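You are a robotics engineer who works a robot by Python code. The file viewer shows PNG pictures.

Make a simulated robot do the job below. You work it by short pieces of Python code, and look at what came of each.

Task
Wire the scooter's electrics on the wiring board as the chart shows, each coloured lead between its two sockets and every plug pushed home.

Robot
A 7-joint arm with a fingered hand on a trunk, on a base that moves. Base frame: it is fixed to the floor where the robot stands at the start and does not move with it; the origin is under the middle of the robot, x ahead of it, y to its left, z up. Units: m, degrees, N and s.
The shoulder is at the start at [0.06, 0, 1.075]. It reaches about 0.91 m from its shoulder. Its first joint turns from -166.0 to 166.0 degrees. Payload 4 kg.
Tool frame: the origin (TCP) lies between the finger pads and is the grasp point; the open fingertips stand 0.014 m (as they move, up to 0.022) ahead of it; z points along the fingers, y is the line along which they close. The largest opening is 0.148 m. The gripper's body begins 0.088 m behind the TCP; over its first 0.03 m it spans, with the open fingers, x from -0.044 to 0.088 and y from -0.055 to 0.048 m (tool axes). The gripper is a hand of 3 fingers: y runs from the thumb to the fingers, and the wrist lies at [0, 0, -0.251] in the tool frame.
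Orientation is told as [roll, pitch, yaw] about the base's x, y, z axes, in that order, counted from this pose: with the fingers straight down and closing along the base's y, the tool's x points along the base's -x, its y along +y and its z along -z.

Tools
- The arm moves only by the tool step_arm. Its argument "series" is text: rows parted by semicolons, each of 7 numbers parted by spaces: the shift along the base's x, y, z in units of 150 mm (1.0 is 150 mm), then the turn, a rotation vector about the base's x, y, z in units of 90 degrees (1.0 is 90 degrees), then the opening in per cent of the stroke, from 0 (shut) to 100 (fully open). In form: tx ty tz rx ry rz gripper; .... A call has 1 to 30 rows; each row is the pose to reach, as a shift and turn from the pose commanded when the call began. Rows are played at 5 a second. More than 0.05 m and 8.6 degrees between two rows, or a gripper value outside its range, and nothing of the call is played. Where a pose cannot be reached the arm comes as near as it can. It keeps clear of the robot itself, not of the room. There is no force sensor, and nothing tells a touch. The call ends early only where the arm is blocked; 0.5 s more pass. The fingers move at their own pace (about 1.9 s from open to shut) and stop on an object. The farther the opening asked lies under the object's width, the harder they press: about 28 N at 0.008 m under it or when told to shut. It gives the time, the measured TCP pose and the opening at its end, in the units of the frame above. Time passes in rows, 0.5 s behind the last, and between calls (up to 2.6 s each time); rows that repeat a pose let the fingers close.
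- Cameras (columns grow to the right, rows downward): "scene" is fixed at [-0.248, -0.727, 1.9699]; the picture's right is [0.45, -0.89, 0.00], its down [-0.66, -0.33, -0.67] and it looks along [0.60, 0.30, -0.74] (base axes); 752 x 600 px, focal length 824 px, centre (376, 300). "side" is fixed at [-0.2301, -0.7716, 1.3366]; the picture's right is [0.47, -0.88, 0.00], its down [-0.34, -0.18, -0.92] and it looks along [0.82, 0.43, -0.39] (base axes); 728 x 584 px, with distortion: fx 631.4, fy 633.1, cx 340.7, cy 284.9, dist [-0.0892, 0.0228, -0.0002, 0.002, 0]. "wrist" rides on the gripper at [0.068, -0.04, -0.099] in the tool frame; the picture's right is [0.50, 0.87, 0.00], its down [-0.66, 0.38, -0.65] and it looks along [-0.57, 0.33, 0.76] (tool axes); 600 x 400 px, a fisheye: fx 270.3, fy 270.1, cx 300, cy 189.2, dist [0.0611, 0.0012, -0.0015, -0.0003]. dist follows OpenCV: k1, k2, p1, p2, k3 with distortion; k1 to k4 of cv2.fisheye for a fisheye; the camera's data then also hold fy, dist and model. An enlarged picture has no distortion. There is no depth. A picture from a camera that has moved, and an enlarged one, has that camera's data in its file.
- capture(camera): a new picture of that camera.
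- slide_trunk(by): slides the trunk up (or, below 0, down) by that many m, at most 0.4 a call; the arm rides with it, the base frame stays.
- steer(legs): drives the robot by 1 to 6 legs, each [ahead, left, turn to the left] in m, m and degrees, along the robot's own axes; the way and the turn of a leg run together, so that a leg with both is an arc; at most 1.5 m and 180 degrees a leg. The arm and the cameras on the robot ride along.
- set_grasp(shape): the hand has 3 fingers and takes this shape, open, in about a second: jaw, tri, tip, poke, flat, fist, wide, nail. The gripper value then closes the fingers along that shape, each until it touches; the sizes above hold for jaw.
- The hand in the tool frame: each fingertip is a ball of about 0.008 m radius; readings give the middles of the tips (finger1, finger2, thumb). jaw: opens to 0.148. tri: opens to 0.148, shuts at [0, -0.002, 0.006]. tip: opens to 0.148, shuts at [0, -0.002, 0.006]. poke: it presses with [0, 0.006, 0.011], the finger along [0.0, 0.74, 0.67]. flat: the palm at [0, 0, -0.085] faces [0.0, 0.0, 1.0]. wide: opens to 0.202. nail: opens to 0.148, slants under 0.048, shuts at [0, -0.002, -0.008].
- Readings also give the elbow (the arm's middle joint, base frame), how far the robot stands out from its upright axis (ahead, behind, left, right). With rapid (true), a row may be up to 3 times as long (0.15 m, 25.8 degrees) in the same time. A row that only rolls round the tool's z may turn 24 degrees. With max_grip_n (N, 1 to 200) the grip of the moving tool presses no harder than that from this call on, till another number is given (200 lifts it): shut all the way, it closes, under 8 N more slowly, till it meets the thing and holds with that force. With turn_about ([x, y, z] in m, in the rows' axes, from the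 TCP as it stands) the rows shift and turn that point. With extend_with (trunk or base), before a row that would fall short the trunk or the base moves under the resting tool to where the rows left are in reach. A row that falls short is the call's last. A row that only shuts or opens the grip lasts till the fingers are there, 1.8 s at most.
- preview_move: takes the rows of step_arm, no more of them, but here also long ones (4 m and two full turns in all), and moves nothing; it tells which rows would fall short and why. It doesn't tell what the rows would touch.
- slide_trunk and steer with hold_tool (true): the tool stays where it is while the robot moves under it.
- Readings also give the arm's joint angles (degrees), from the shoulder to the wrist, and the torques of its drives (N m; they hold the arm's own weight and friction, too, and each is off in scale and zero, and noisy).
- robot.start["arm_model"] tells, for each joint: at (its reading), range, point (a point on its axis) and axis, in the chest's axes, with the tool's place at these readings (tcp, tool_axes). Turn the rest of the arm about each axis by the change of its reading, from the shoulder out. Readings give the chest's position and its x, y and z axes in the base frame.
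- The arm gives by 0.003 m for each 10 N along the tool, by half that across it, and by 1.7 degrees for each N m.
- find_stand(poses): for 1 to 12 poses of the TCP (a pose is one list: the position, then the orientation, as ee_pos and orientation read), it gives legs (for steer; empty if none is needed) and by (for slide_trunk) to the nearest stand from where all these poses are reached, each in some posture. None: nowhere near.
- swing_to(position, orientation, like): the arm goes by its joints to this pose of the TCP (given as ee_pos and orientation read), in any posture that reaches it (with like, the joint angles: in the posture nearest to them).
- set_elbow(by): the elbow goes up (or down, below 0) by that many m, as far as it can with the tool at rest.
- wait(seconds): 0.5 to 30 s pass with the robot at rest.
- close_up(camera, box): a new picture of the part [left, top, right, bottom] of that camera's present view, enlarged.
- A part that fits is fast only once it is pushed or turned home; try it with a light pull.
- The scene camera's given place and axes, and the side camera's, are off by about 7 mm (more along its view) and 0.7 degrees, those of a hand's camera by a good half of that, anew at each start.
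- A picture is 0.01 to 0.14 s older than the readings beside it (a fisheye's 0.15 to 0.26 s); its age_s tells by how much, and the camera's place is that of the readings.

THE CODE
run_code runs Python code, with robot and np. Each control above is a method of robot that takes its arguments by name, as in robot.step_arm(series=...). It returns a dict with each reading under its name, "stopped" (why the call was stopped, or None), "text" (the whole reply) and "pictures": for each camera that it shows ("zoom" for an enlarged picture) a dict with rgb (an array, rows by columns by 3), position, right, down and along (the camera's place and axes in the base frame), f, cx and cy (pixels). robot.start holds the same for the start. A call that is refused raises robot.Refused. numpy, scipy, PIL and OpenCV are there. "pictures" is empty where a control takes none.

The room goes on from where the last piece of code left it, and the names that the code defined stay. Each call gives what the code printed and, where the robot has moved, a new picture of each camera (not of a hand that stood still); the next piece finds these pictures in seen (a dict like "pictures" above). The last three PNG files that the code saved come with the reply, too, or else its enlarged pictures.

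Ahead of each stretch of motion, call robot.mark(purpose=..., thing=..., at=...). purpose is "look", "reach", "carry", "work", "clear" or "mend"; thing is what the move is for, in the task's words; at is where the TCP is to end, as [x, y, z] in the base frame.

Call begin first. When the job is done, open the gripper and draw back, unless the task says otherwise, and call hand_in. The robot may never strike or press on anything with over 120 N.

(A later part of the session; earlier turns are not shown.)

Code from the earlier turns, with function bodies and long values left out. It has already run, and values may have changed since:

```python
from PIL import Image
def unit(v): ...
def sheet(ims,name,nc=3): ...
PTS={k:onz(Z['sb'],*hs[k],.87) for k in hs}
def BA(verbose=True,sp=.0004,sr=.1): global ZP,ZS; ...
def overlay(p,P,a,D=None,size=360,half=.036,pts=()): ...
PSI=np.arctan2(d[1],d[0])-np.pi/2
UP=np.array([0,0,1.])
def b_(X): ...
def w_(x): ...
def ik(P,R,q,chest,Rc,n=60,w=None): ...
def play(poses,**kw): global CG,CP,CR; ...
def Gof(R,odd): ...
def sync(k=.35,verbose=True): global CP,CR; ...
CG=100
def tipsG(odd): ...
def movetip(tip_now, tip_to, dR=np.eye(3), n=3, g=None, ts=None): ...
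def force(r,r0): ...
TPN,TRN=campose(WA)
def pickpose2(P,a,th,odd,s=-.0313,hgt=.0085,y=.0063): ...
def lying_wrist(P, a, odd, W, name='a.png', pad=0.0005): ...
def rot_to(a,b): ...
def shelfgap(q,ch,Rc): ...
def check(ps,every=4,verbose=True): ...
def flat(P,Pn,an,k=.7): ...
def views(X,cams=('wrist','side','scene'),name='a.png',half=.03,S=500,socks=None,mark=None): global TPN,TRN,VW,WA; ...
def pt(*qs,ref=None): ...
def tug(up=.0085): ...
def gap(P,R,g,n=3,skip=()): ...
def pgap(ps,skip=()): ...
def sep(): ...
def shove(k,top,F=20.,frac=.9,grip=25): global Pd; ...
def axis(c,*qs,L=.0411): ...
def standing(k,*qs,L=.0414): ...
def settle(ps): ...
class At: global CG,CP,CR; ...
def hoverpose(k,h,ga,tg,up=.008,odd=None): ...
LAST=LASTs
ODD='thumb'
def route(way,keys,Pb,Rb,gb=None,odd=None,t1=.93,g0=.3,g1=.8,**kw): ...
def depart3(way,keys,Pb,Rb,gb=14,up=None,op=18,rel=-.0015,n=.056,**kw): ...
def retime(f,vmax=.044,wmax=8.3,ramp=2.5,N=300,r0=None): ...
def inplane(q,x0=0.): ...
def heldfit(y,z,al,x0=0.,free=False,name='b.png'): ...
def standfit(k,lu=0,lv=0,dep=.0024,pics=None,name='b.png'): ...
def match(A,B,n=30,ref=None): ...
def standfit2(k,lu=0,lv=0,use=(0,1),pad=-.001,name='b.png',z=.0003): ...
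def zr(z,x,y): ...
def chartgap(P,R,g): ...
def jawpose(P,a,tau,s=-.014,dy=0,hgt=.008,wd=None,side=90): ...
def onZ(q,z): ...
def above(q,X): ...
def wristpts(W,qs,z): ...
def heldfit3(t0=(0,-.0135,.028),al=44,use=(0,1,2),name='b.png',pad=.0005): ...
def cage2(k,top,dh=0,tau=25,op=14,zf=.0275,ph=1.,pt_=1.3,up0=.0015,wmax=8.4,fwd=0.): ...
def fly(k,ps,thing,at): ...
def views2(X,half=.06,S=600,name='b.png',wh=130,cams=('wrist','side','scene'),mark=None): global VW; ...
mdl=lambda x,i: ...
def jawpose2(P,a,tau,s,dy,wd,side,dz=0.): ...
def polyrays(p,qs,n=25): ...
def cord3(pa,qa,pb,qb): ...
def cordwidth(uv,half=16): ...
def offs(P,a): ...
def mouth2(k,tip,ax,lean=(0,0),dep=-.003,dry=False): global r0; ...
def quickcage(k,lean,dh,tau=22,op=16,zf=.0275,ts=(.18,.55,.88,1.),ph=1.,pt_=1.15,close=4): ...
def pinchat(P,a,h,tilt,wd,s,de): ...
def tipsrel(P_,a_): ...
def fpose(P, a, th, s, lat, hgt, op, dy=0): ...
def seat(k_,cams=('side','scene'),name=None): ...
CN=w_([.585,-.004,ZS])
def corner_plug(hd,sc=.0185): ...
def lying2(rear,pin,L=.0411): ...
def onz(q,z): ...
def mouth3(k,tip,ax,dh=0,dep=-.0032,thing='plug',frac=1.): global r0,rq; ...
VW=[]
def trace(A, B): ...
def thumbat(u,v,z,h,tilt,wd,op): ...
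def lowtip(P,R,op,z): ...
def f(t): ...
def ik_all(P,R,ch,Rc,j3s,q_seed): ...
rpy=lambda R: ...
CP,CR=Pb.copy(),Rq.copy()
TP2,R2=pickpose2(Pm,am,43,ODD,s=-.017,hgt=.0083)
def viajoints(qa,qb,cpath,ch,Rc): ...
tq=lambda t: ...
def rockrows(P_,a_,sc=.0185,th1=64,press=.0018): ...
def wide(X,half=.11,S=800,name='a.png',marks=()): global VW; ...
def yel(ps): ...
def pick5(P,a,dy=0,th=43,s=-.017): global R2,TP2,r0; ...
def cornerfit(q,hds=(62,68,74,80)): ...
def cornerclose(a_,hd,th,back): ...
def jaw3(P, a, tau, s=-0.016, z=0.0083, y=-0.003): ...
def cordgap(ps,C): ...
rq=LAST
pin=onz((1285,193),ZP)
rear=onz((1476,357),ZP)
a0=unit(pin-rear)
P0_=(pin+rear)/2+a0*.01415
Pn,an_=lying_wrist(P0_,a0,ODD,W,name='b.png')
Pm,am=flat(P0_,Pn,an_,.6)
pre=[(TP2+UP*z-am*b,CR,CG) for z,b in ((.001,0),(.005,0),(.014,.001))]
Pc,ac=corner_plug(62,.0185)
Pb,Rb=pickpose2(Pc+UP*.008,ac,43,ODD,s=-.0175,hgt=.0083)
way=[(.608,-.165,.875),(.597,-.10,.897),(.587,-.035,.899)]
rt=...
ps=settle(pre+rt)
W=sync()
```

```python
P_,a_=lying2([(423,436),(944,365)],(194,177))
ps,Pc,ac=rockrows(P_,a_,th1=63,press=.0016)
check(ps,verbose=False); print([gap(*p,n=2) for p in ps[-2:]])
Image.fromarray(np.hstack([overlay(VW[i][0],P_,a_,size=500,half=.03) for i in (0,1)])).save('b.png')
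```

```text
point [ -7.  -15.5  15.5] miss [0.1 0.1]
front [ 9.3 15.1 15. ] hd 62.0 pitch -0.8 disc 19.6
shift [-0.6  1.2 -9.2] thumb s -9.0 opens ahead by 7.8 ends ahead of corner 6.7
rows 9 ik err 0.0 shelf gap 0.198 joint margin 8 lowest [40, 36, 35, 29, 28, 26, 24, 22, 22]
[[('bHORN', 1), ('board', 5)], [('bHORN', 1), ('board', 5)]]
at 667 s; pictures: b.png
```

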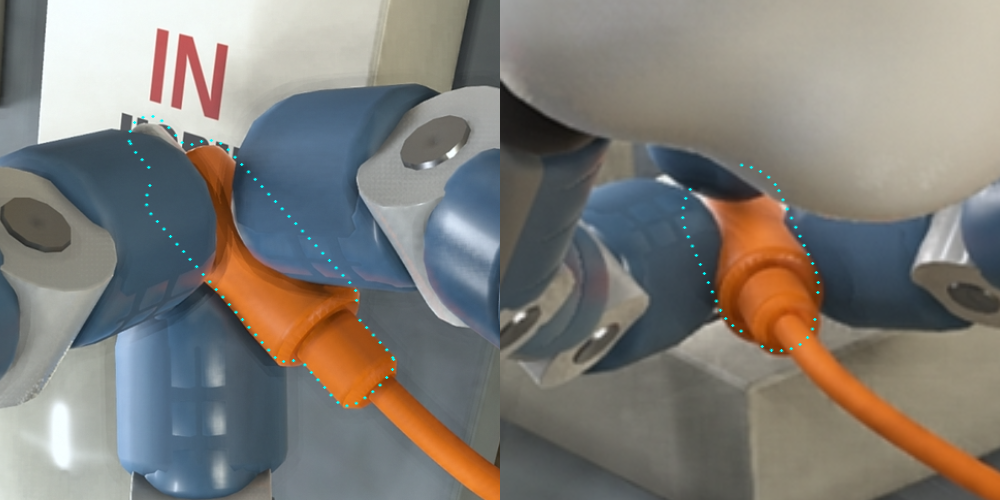

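```python
P_,a_=lying2([(423,436),(944,365)],(196,182))
ps,Pc,ac=rockrows(P_,a_,sc=.0165,th1=63,press=.0016)
print([gap(*p,n=2) for p in ps[-2:]], gap(ps[-1][0]+UP*.002,ps[-1][1],6,n=2))
tipsrel(P_,a_)
Image.fromarray(np.hstack([overlay(VW[i][0],P_,a_,size=500,half=.03) for i in (0,1)])).save('b.png')
```

```text
point [ -7.  -15.5  15.5] miss [0.1 0.1]
front [ 8.7 15.4 14.3] hd 63.2 pitch -2.0 disc 20.5
shift [-1.2 -0.7 -8.7] thumb s -9.3 opens ahead by 7.8 ends ahead of corner 4.4
[[('bHORN', 3), ('board', 6)], [('bHORN', 3), ('board', 5)]] [('bHORN', 0), ('board', 9)]
tips along/off [(17.9, 12.9), (16.8, 11.6), (9.3, 15.3)]
axis at tips [-0.3  9.6  5.7] -20.3
at 667 s; pictures: b.png
```

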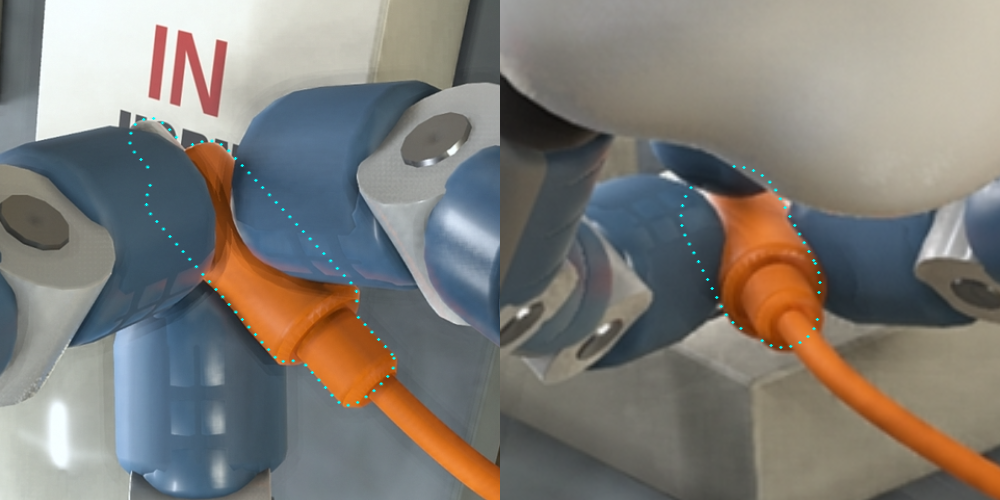

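```python
ps,Pc,ac=rockrows(P_,a_,sc=.0153,th1=64,press=.002)
check(ps,verbose=False); print([gap(*p,n=2) for p in ps[-2:]])
robot.mark(purpose='work',thing='first plug of the orange lead: seat it deeper in the grip on the block corner',at=ps[-1][0].tolist())
r0=LAST; r=play(ps); print('F',force(r,r0),tipsG(ODD),np.round(b_(np.array(r['ee_pos'])-CP)*1000,1))
views(Pc-ac*.016,half=.034,S=600,mark=CN,cams=('wrist',))
```

```text
shift [-1.8 -1.8 -8.7] thumb s -9.3 opens ahead by 7.8 ends ahead of corner 3.0
rows 9 ik err 0.0 shelf gap 0.199 joint margin 9 lowest [40, 36, 35, 29, 28, 26, 24, 21, 21]
[[('bHORN', 4), ('board', 5)], [('bHORN', 4), ('board', 4)]]
F [1.2 1.7 6.2] [[14.0, 5.6, 5.5], [-14.3, 4.5, 4.9], [0.3, -14.5, 5.0]] [-0.3  1.3  2.9]
at 669 s; pictures: scene, wrist, side, a.png
```

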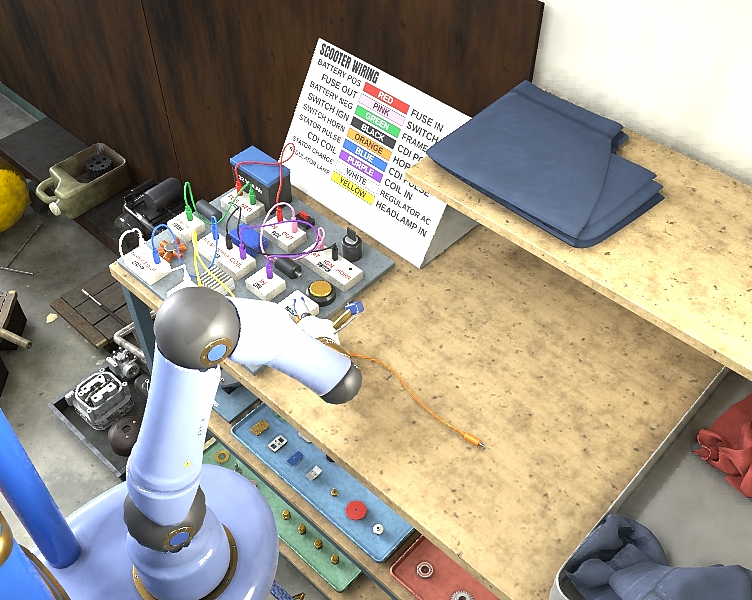

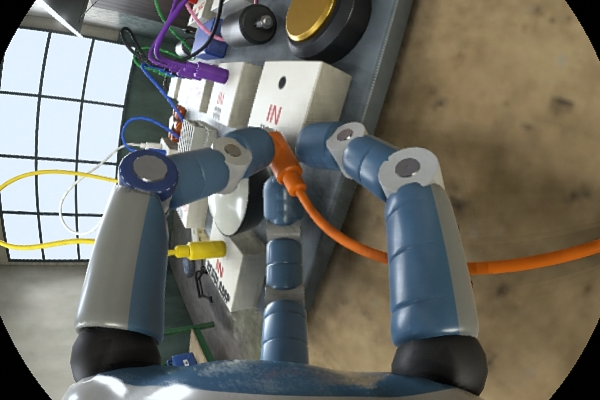

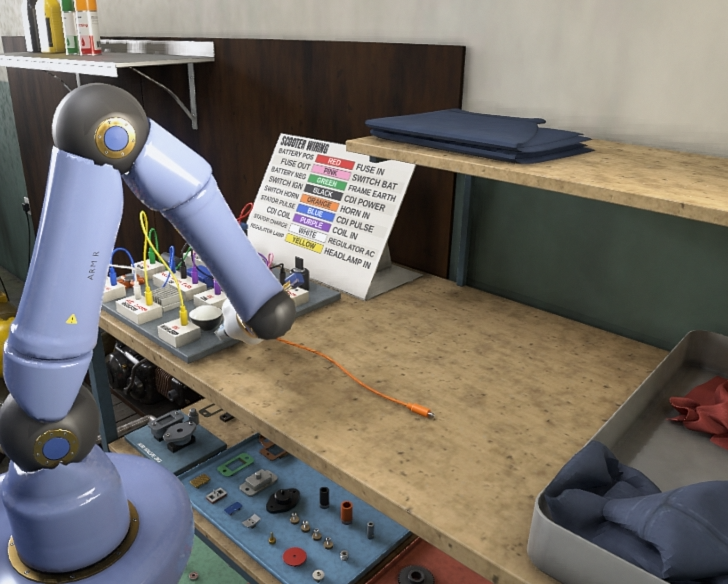

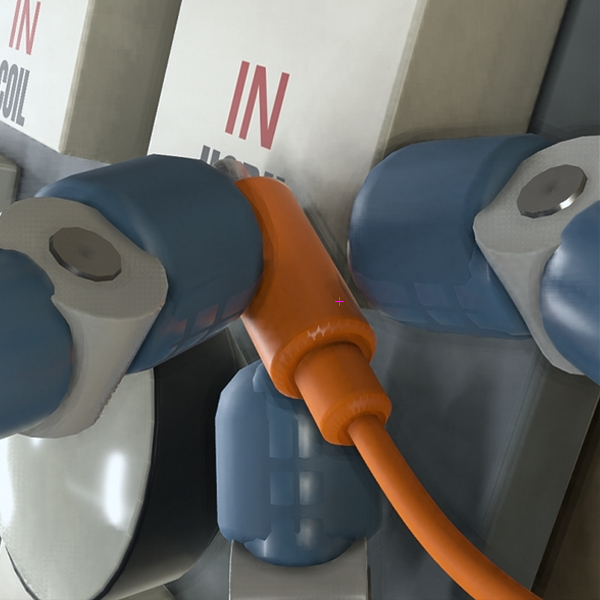

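```python
P_,a_=cornerfit((360,420))
print(np.round(b_(TPN-CP)*1000,1))
views(CN+UP*.002,half=.034,S=600,mark=CN,cams=('wrist','side','scene'),socks=['HORNIN'])
print([np.round(b_(TPN+TRN@np.array(t)-CN)*1000,1).tolist() for t in LAST['fingertips']])
```

```text
62 [ 6.1 14.6  0. ] 64.1 0.05 33
68 [ 5.1 14.9  0. ] 66.1 0.06 18
74 [ 3.6 15.5  0. ] 69.1 0.06 16
80 [-2.5 17.2  0. ] 80.0 0.15 21
tips along/off [(20.6, 15.5), (20.2, 15.4), (12.0, 11.5)]
axis at tips [-0.  -2.1  5.7] -16.9
[[9.7, -10.1, -0.8], [-15.6, 2.6, 0.4], [1.2, 3.6, 17.5]]
[0.1 0.7 1.9]
HORNIN 0.4 ok; 
[[9.5, -10.3, -1.1], [-15.8, 2.5, 0.1], [1.0, 3.4, 17.2]]
at 669 s; pictures: b.png, a.png
```

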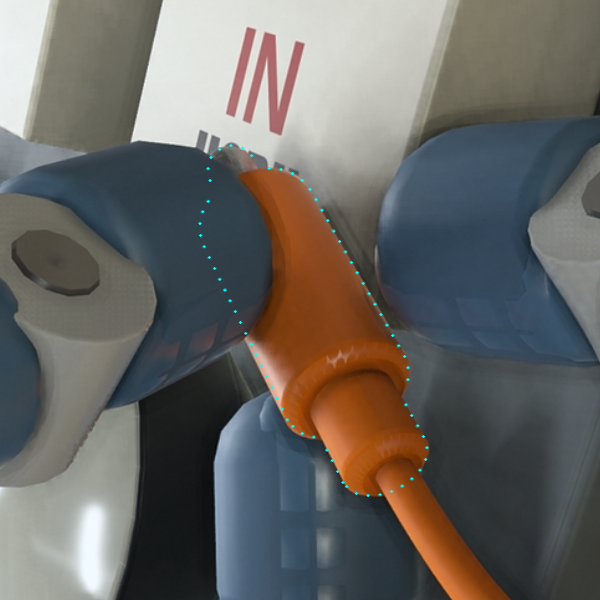

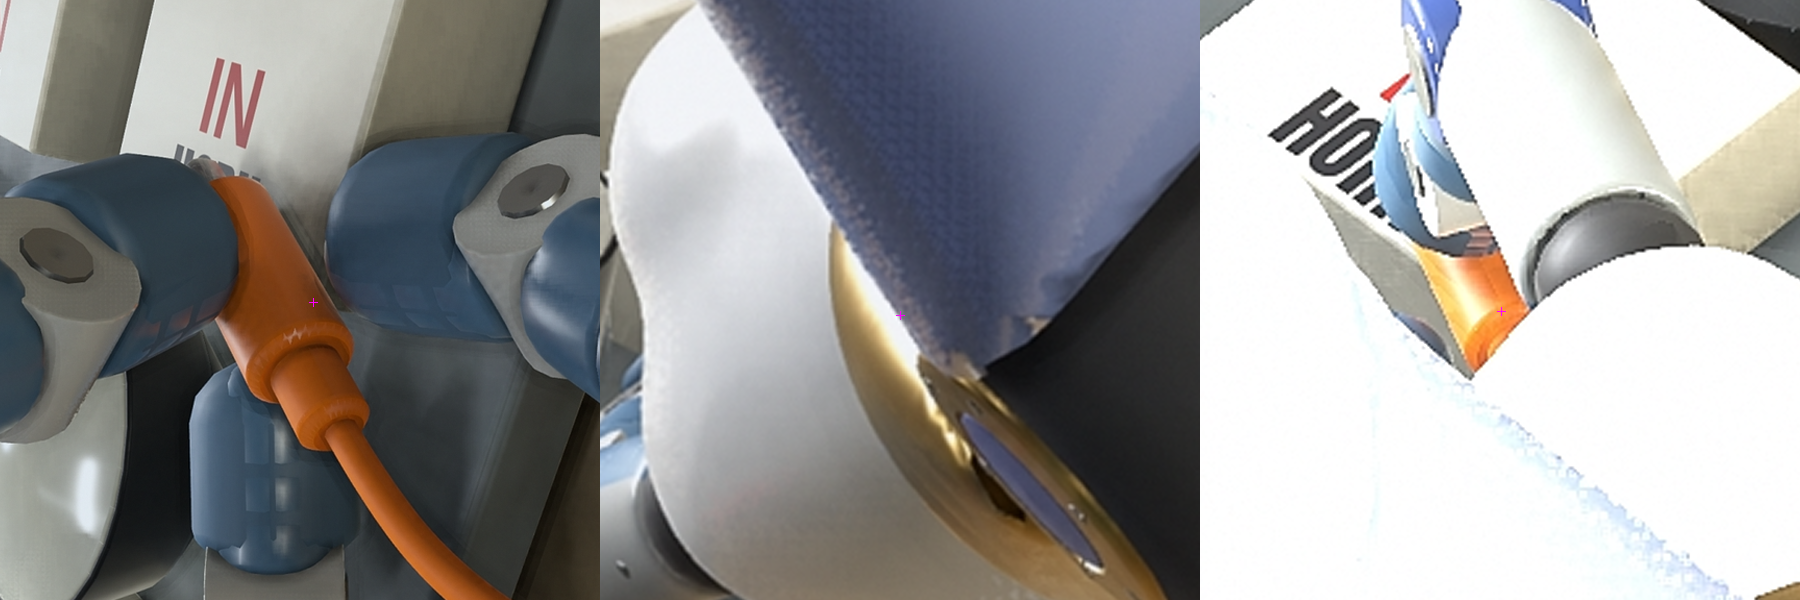

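```python
print(LAST['opening'])
r=play([(CP+UP*.0008,CR,4),(CP+UP*.0008,CR,4),(CP+UP*.0025,CR,4)],max_grip_n=4)
print(tipsG(ODD),round(sep(),1),np.round(b_(np.array(r['ee_pos'])-CP)*1000,1),force(r,r0))
views(Pc-ac*.016,half=.034,S=600,mark=CN,cams=('wrist',),name='b.png')
print([np.round(b_(TPN+TRN@np.array(t)-CN)*1000,1).tolist() for t in LAST['fingertips']])
```

```text
0.0177
[[9.6, 5.7, 4.9], [-10.8, 5.2, 4.9], [-0.3, -16.5, 6.3]] 20.4 [-0.7  1.1  0.7] [ 3.   1.  -0.6]
[[5.2, -8.9, -0.3], [-12.8, 0.5, 0.1], [1.4, 5.4, 19.0]]
at 671 s; pictures: scene, wrist, side, b.png
```

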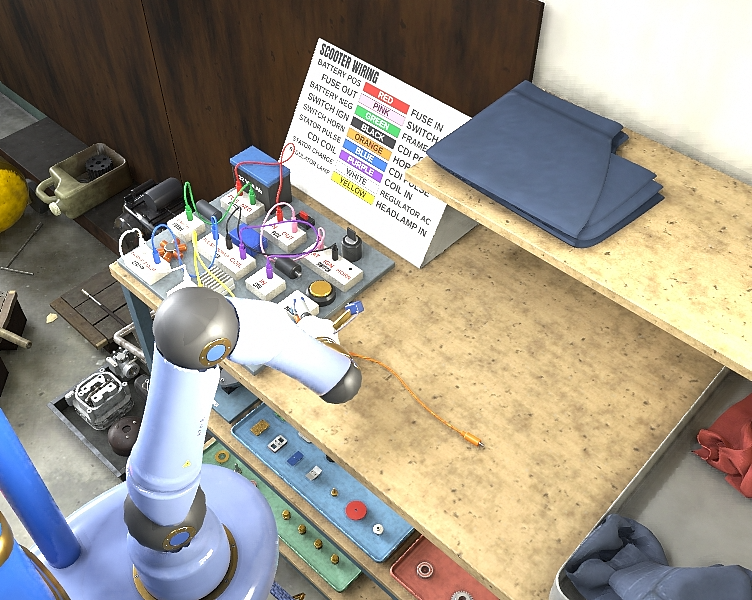

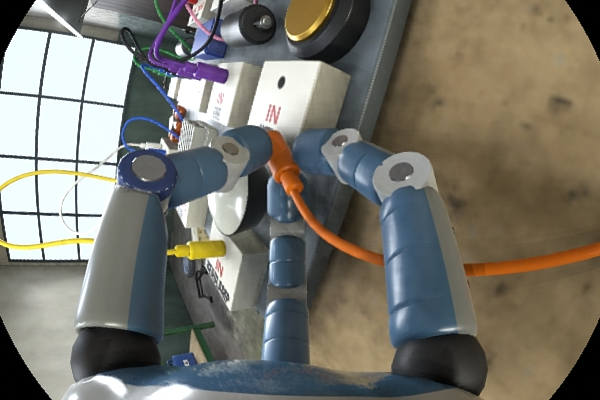

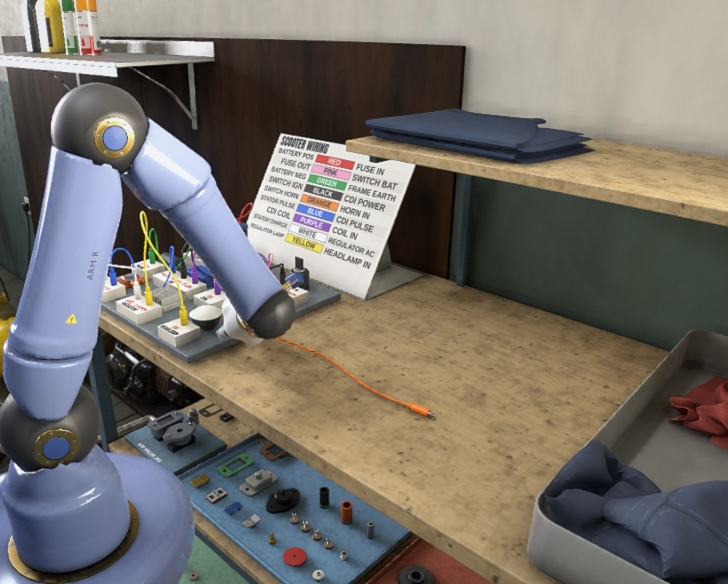

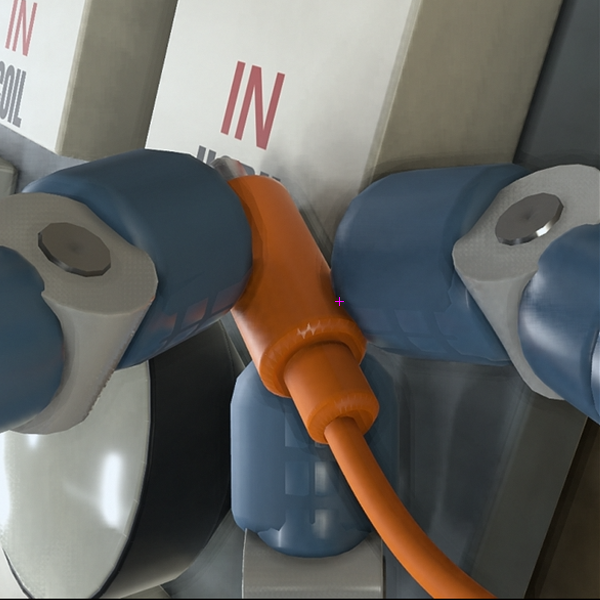

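```python
k='SHORN'; H=PTS[k]; tg=np.array([-.001,-.008,.032])
ch=np.array(LAST['chest position']); Rc_=np.array(LAST['chest axes']).T
for h in (125,132,140,150,165,175):
    Ph,Rh_=hoverpose(k,h,12,tg,up=.009); q,e,el=ik(Ph,Rh_,np.array([0,35,20,65,-15,75,60.]),ch,Rc_,80)
    print(h,gap(Ph-UP*.019,Rh_,4,n=4),gap(Ph-UP*.019,Rh_,14,n=3),round(shelfgap(q,ch,Rc_),3),round(e,4))
```

```text
125 [('plugSIGN', 5), ('bSW', 7), ('key', 12), ('keybody', 15)] [('bSW', 5), ('plugSIGN', 5), ('key', 11)] 0.104 0.0
132 [('bSW', 7), ('key', 8), ('plugSIGN', 9), ('keybody', 12)] [('bSW', 5), ('key', 6), ('plugSIGN', 9)] 0.102 0.0
140 [('key', 5), ('bSW', 7), ('keybody', 10), ('plugSIGN', 13)] [('key', 2), ('bSW', 5), ('keybody', 8)] 0.1 0.0
150 [('key', 3), ('bSW', 7), ('keybody', 9), ('plugSIGN', 18)] [('key', -2), ('bSW', 5), ('keybody', 6)] 0.096 0.0002
165 [('key', 3), ('bSW', 7), ('keybody', 9), ('plugSIGN', 10)] [('key', -2), ('bSW', 5), ('keybody', 5)] 0.088 0.0001
175 [('plugSIGN', 5), ('key', 6), ('bSW', 7), ('keybody', 10)] [('key', 2), ('bSW', 5), ('plugSIGN', 5)] 0.082 0.0
at 671 s; pictures: none, as the robot has not moved
```

```python
Ph,Rh_=hoverpose(k,131,12,tg,up=.010)
pre=[(CP+UP*.003,CR,CG),(CP+UP*.011,CR,CG)]
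way=[(.592,-.006,.905),(.635,-.004,.928),(.69,.004,.93),(.728,.013,.917)]
with At(*pre[-1]):
    rt=route(way,[(.28,78,45,238),(.60,112,21,205)],Ph,Rh_,t1=.93,vmax=.03)
ps=settle(pre+rt); check(ps,every=3); pgap(ps)
print([np.round(b_(p[0]+Gof(p[1],ODD)@tg),3).tolist() for p in ps[::2]])
if min(gap(*p,n=1)[0][1] for p in ps[3:])>=6:
    robot.mark(purpose='carry',thing='first plug of the orange lead to SWITCH HORN',at=Ph.tolist())
    r=play(ps); print(tipsG(ODD),round(sep(),1))
    W=sync()
    views(H+UP*.024,half=.034,S=600,socks=[k],mark=H)
```

```text
2 [ 16   9   7 137  87  57  38] [ 0.582 -0.01   0.88 ] 0.236
   5 [ 11   1  10 126  64  46  59] [ 0.605 -0.005  0.916] 0.178
   8 [  6   3  13 114  33  42  75] [ 0.635 -0.004  0.928] 0.135
   11 [ -2   9  15 101   5  47  85] [ 0.664 -0.001  0.932] 0.111
   14 [-10  23  15  80 -14  66  84] [0.701 0.006 0.928] 0.093
   17 [-15  38  14  61 -21  80  78] [0.738 0.016 0.904] 0.101
   19 [-15  39  14  60 -21  79  78] [0.74  0.017 0.9  ] 0.102
rows 20 ik err 0.0 shelf gap 0.093 joint margin 9 lowest [29, 37, 41, 52, 67, 77, 82, 86, 88, 90, 91, 93, 93, 93, 92, 87, 77, 67, 63, 63]
least gap ('bHORN', 1) at row 0 of 20 [1, 6, 9, 18, 31, 39, 45, 49, 51, 54, 56, 57, 57, 57, 52, 41, 27, 17, 14, 13]
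[[0.595, 0.019, 0.861], [0.595, 0.019, 0.872], [0.606, 0.022, 0.893], [0.627, 0.02, 0.903], [0.645, 0.017, 0.905], [0.662, 0.014, 0.904], [0.682, 0.013, 0.901], [0.703, 0.012, 0.896], [0.729, 0.014, 0.882], [0.738, 0.017, 0.868]]
[[9.9, 6.8, 4.7], [-10.2, 6.0, 4.6], [-0.1, -14.6, 4.9]] 20.1
err mm [ 0.1  1.4 -0.2] deg [ 0.06 -0.06 -0.16]
SHORN 1.4 ok;
at 675 s; pictures: scene, wrist, side, a.png
```

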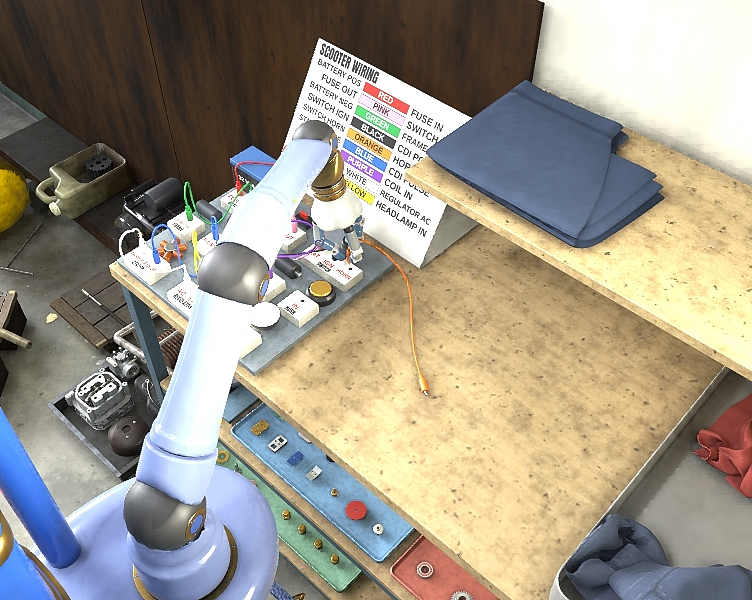

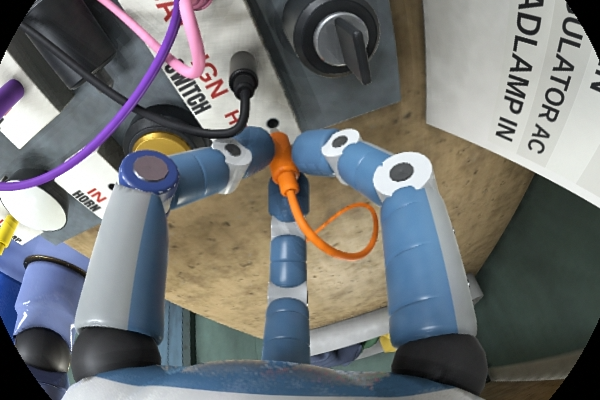

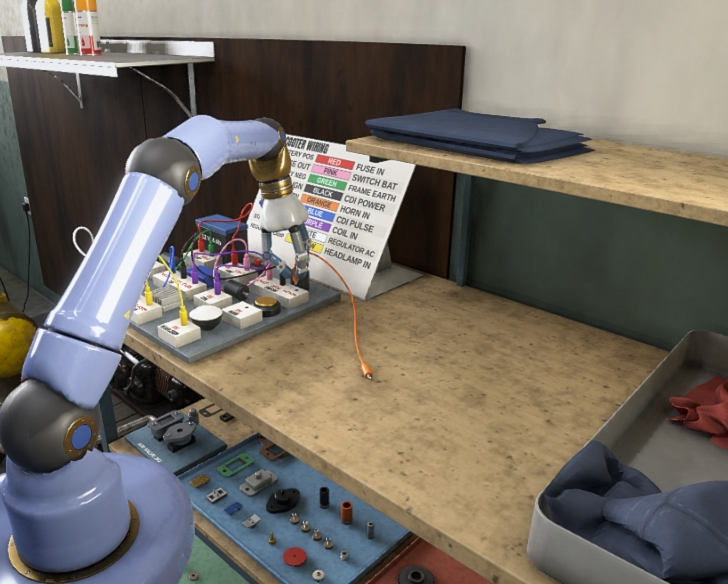

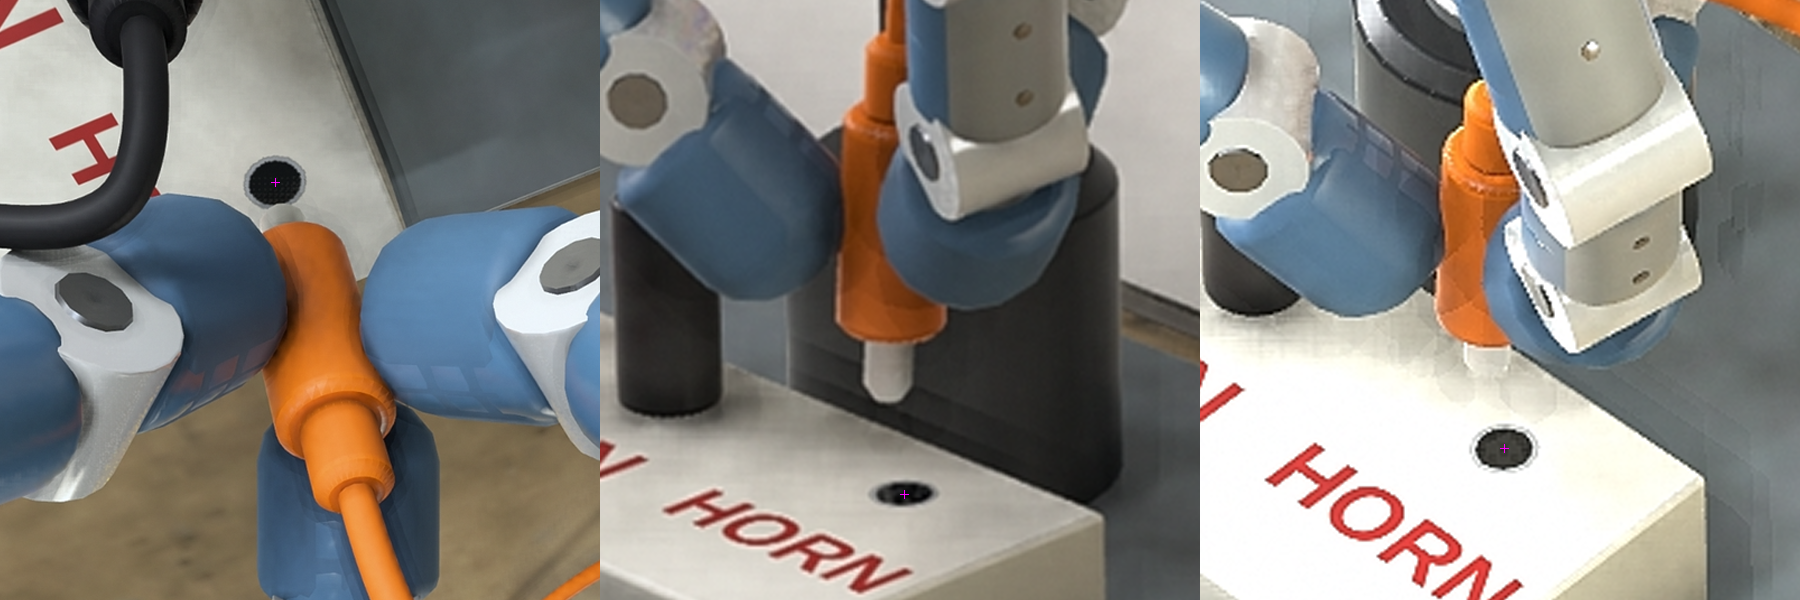

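```python
c=pt((283,222),(887,381),(1487,360),ref=H)
tip,ax,top=axis(c,(356,487),(893,42),(1490,100))
Pf=c-ax*.0064
Image.fromarray(np.hstack([overlay(VW[i][0],Pf,ax,size=500,half=.03) for i in (0,1,2)])).save('b.png')
dR=rot_to(ax,-UP); pe=movetip(tip,H-UP*.009,dR,ts=[1])[-1]; print(gap(pe[0],pe[1],4,n=4),gap(pe[0],pe[1],14,n=3))
```

```text
point [ 0.4  2.8 12.8] miss [0.2 0.3 0.3]
lean [ 1.  -2.3] res 1.0 tip [ 0.4  2.9 10.2]
tip in hand [-0.3 -9.3 32.1] alpha 14.4 beta 0.6 len 44.3
[('bSW', 7), ('key', 10), ('plugSIGN', 10), ('keybody', 14)] [('bSW', 5), ('key', 8), ('plugSIGN', 10)]
at 675 s; pictures: b.png
```

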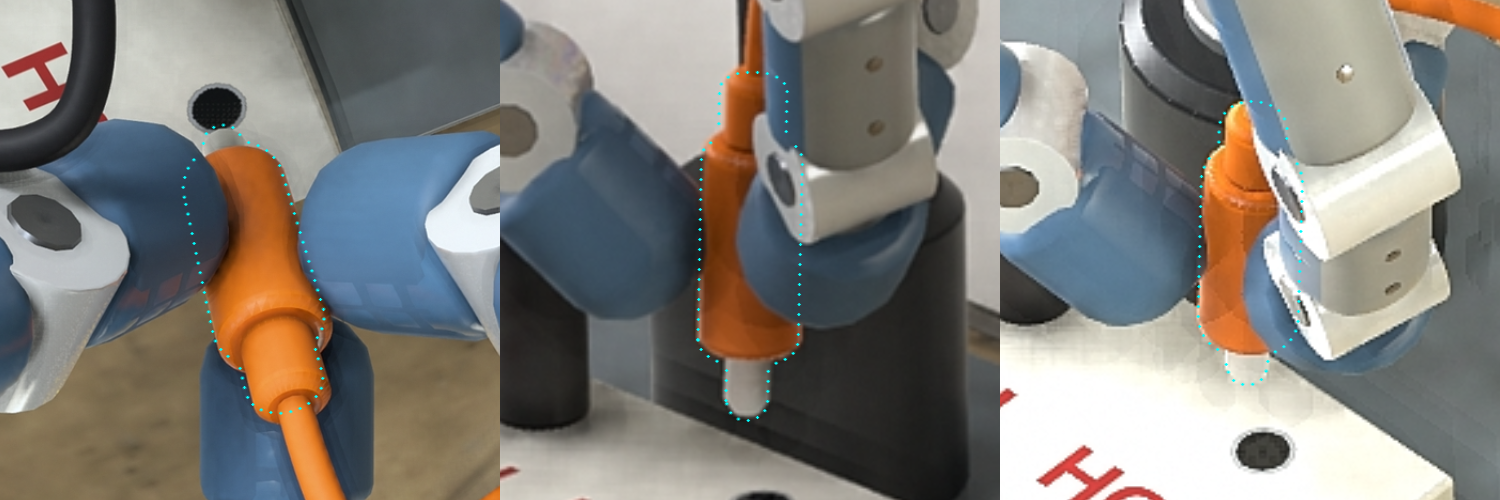

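```python
tip,ax,top=axis(c,(356,487),(898,42),(1495,100))
mouth3(k,tip,ax,0,thing='first plug of the orange lead into SWITCH HORN')
```

```text
lean [ 1.3 -2.8] res 0.7 tip [ 0.4  2.9 10.2]
tip in hand [-0.3 -9.3 32.1] alpha 15.0 beta 0.7 len 44.3
rows 4 ik err 0.0002 shelf gap 0.108 joint margin 37 lowest [59, 56, 54, 49]
F [0.1 0.1 2.3] tips [[9.9, 6.8, 4.7], [-10.2, 6.0, 4.6], [-0.1, -14.6, 4.9]] lag [-0.8  1.2  1.8]
at 677 s; pictures: scene, wrist, side, a.png
```

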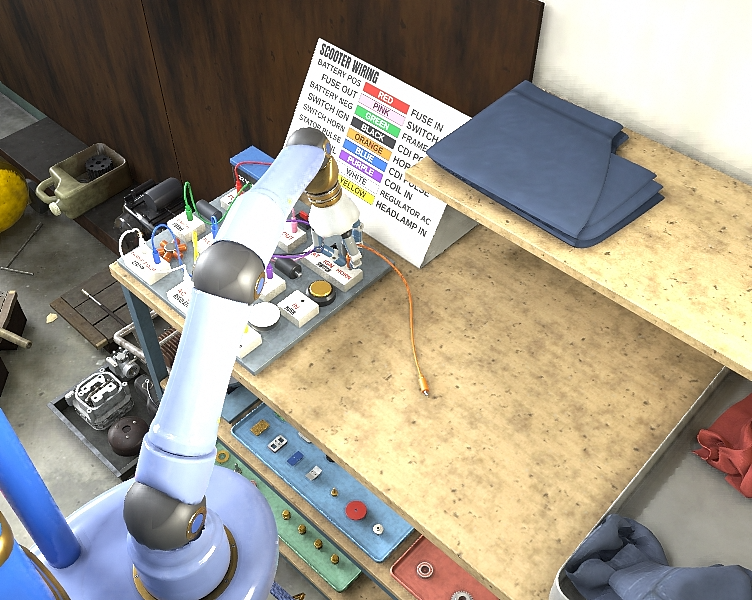

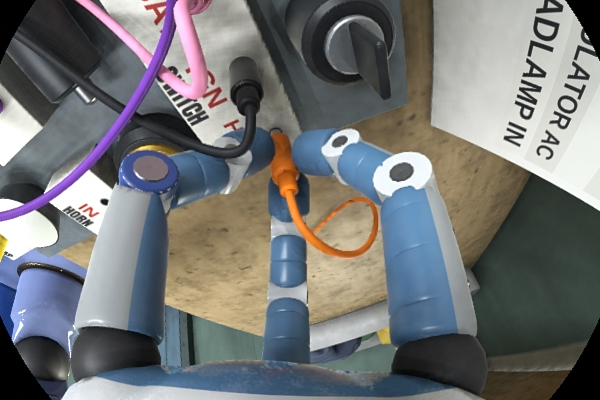

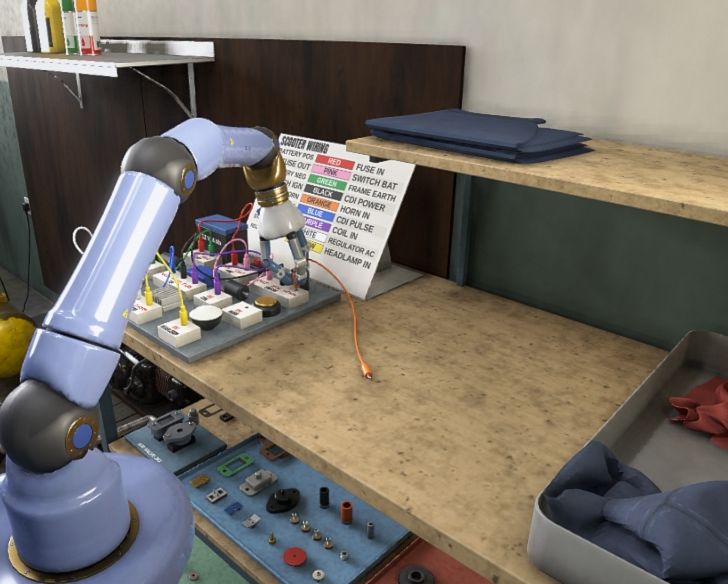

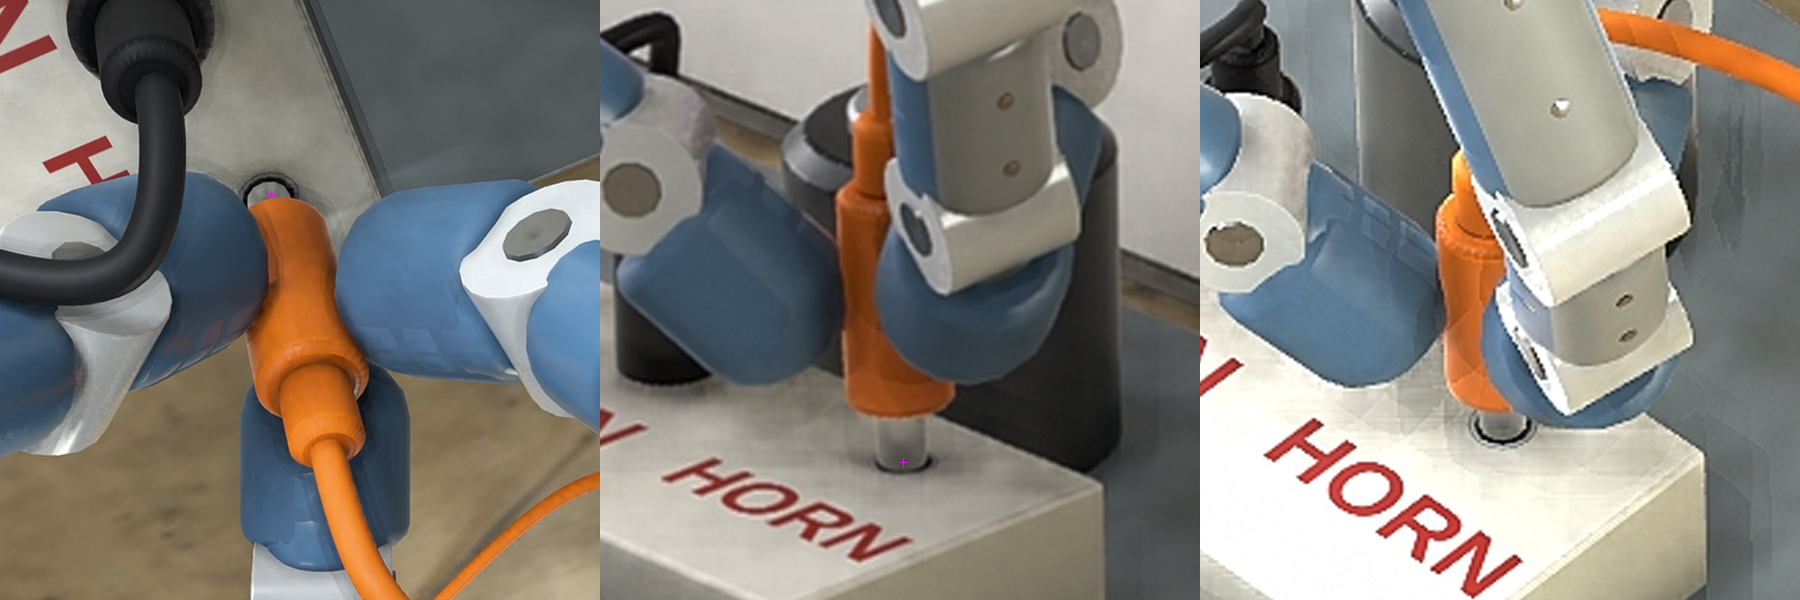

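```python
robot.mark(purpose='work',thing='push the orange plug home in SWITCH HORN',at=(CP-UP*.007).tolist())
r=play([(CP,CR,0)],max_grip_n=25); print(tipsG(ODD),force(r,rq))
views(H+UP*.02,half=.034,S=600,mark=H)
```

```text
[[7.5, 5.5, 2.8], [-7.9, 5.8, 4.0], [-0.3, -13.2, 5.2]] [-1.5  2.1  0.9]
at 677 s; pictures: scene, wrist, side, a.png
```

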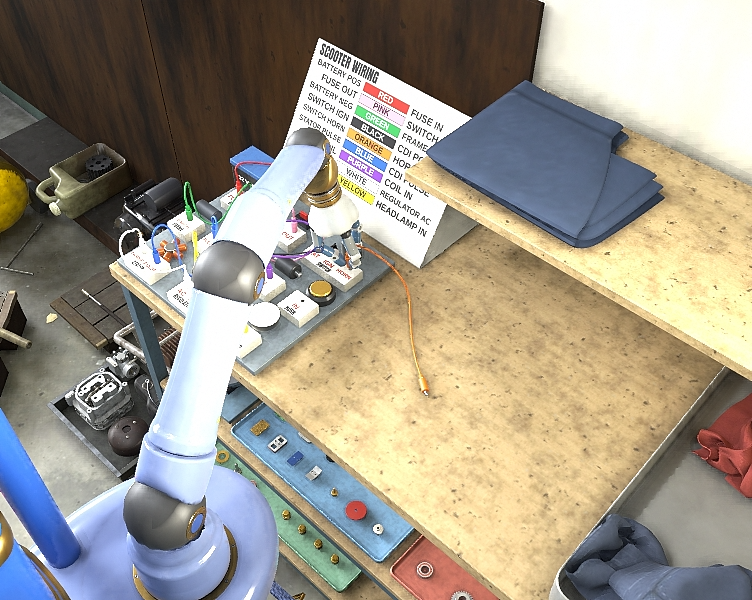

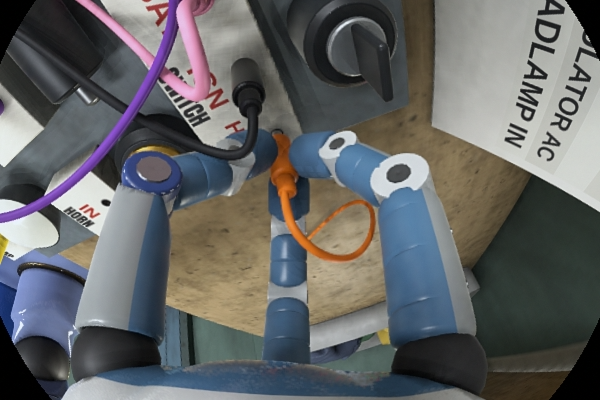

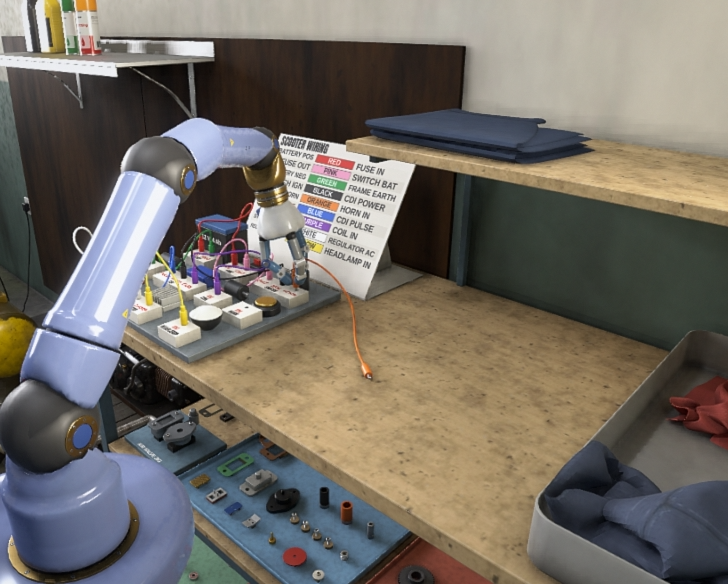

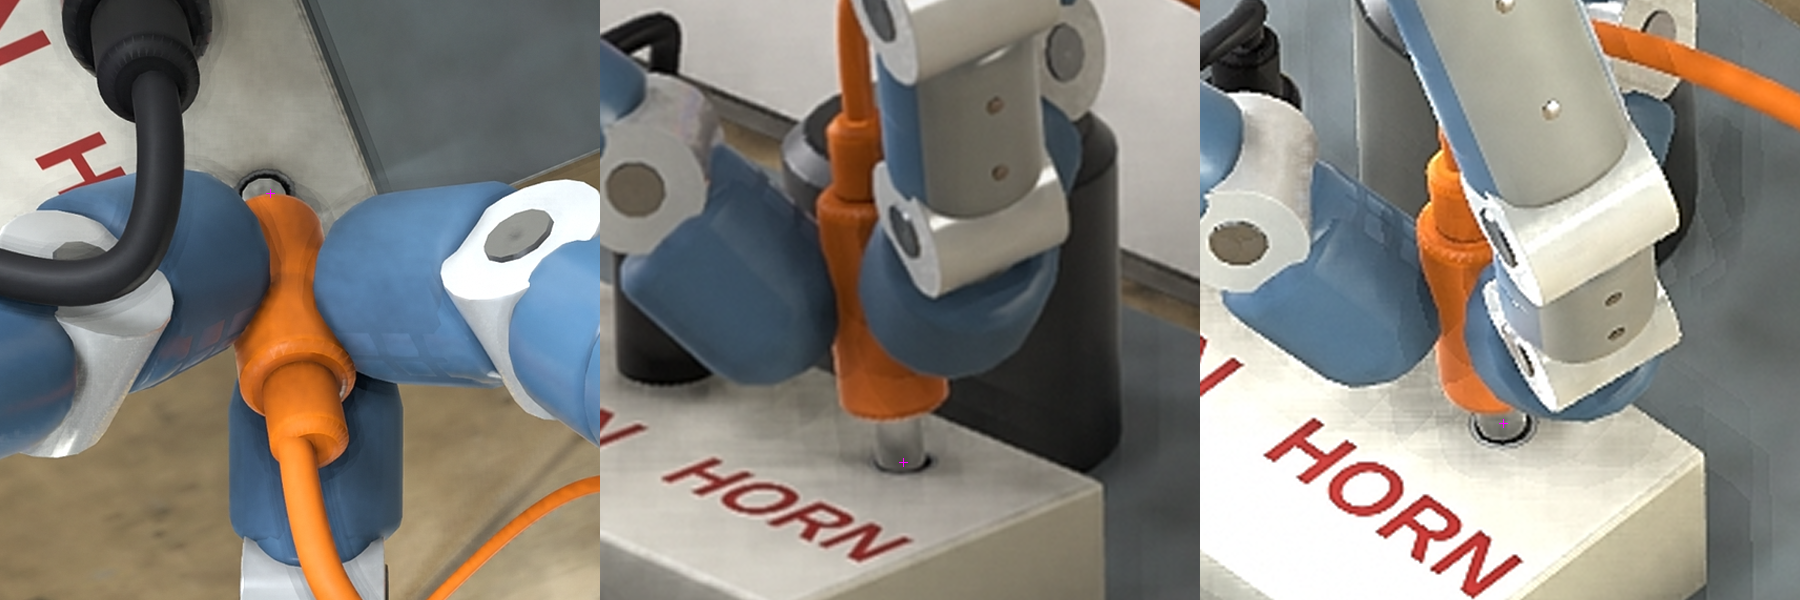

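```python
top=standing(k,(308,438),(862,124),(1462,168))
d_=b_(top-H)
if np.hypot(d_[0],d_[1])<.006: r=shove(k,top,F=25,frac=.7)
```

```text
top [-2.7  2.4 41.5] lean [-3.8  3.4] res 0.3
lean [-3.8  3.4] depth 2.1
[('bSW', 4), ('key', 9), ('plugSIGN', 9)]
push F [-1.2  4.6 18.5] gone down 21.1 lag [-1.7  2.3  7.6] tips [[7.0, 5.7, 2.5], [-7.9, 5.8, 4.0], [-0.3, -12.9, 4.2]]
at 678 s; pictures: scene, wrist, side, b.png
```

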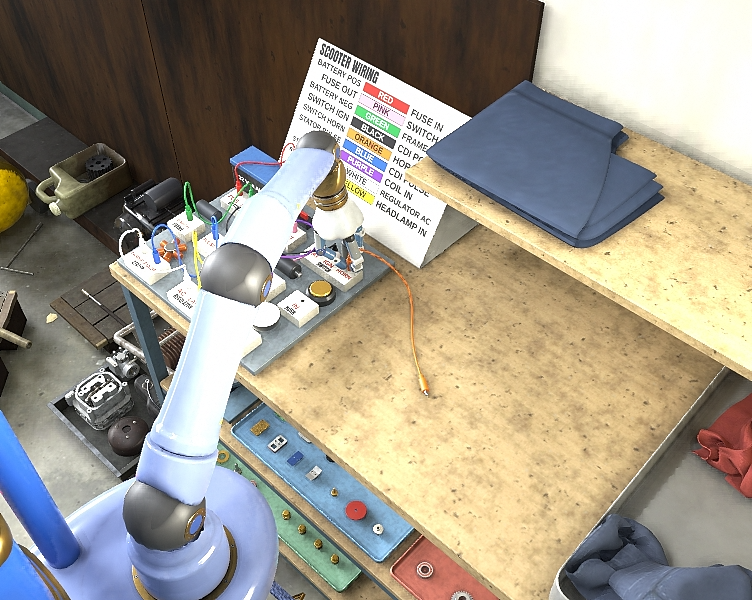

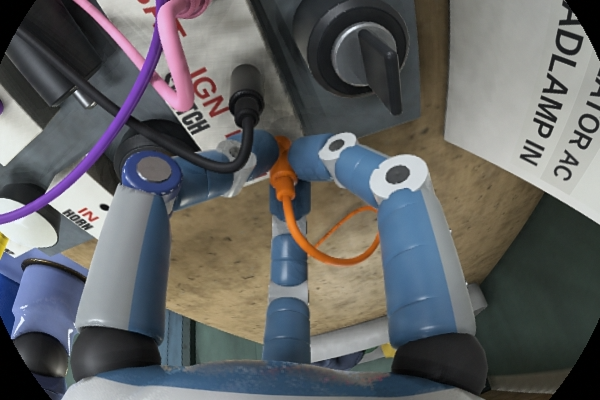

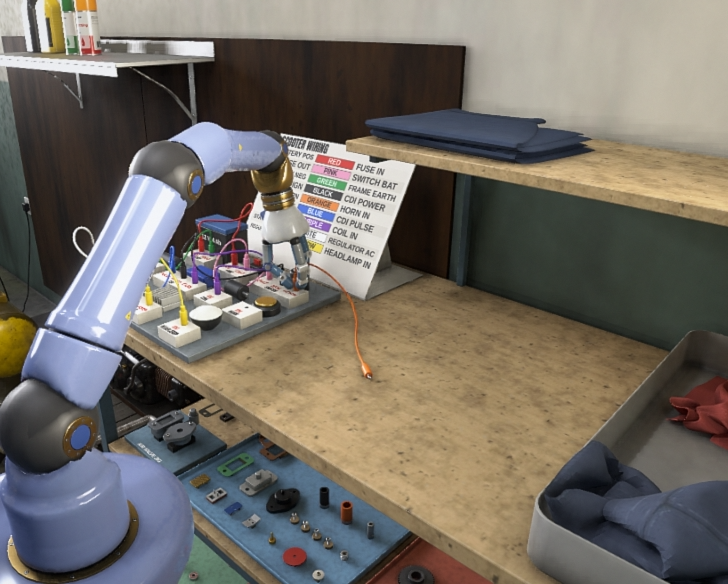

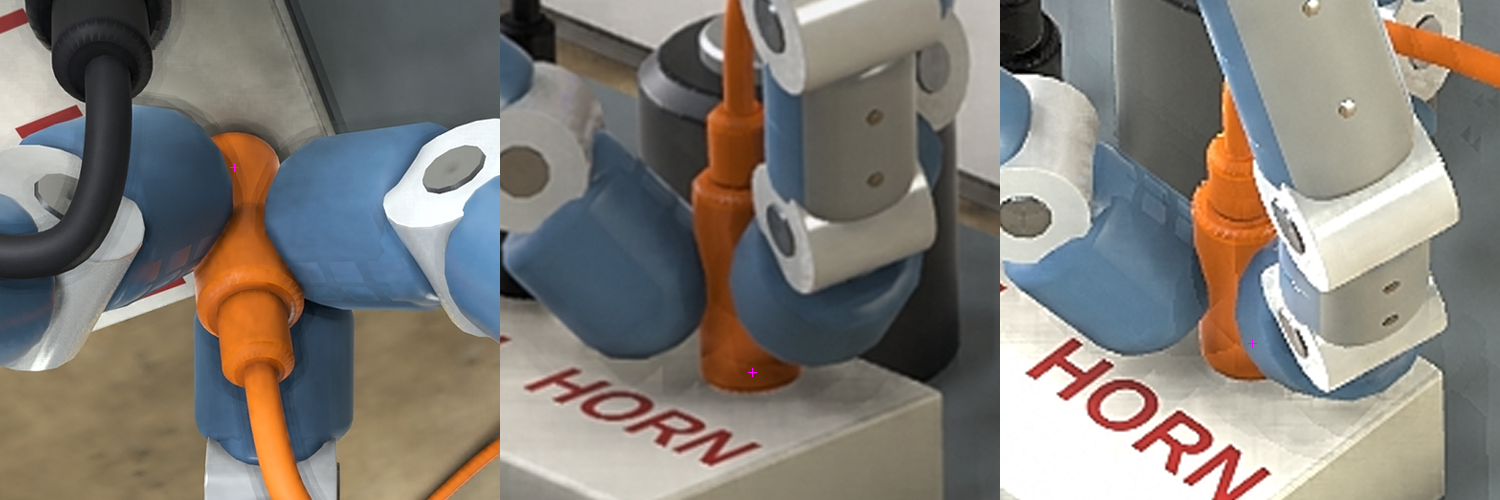

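```python
tug(.0076+.0021)
ims=seat(k); sheet(ims,'b.png',2)
wide(w_([.72,-.14,.85]),half=.13,S=800,name='a.png')
```

```text
pull F [-1.6  3.4 -0.4] rose 1.2 lag [-0.4  3.  -0.9]
SHORN lean [0.  1.1] front [-0.08 -0.01 -0.5 ] 0.19 159
at 679 s; pictures: scene, wrist, side, b.png, a.png
```

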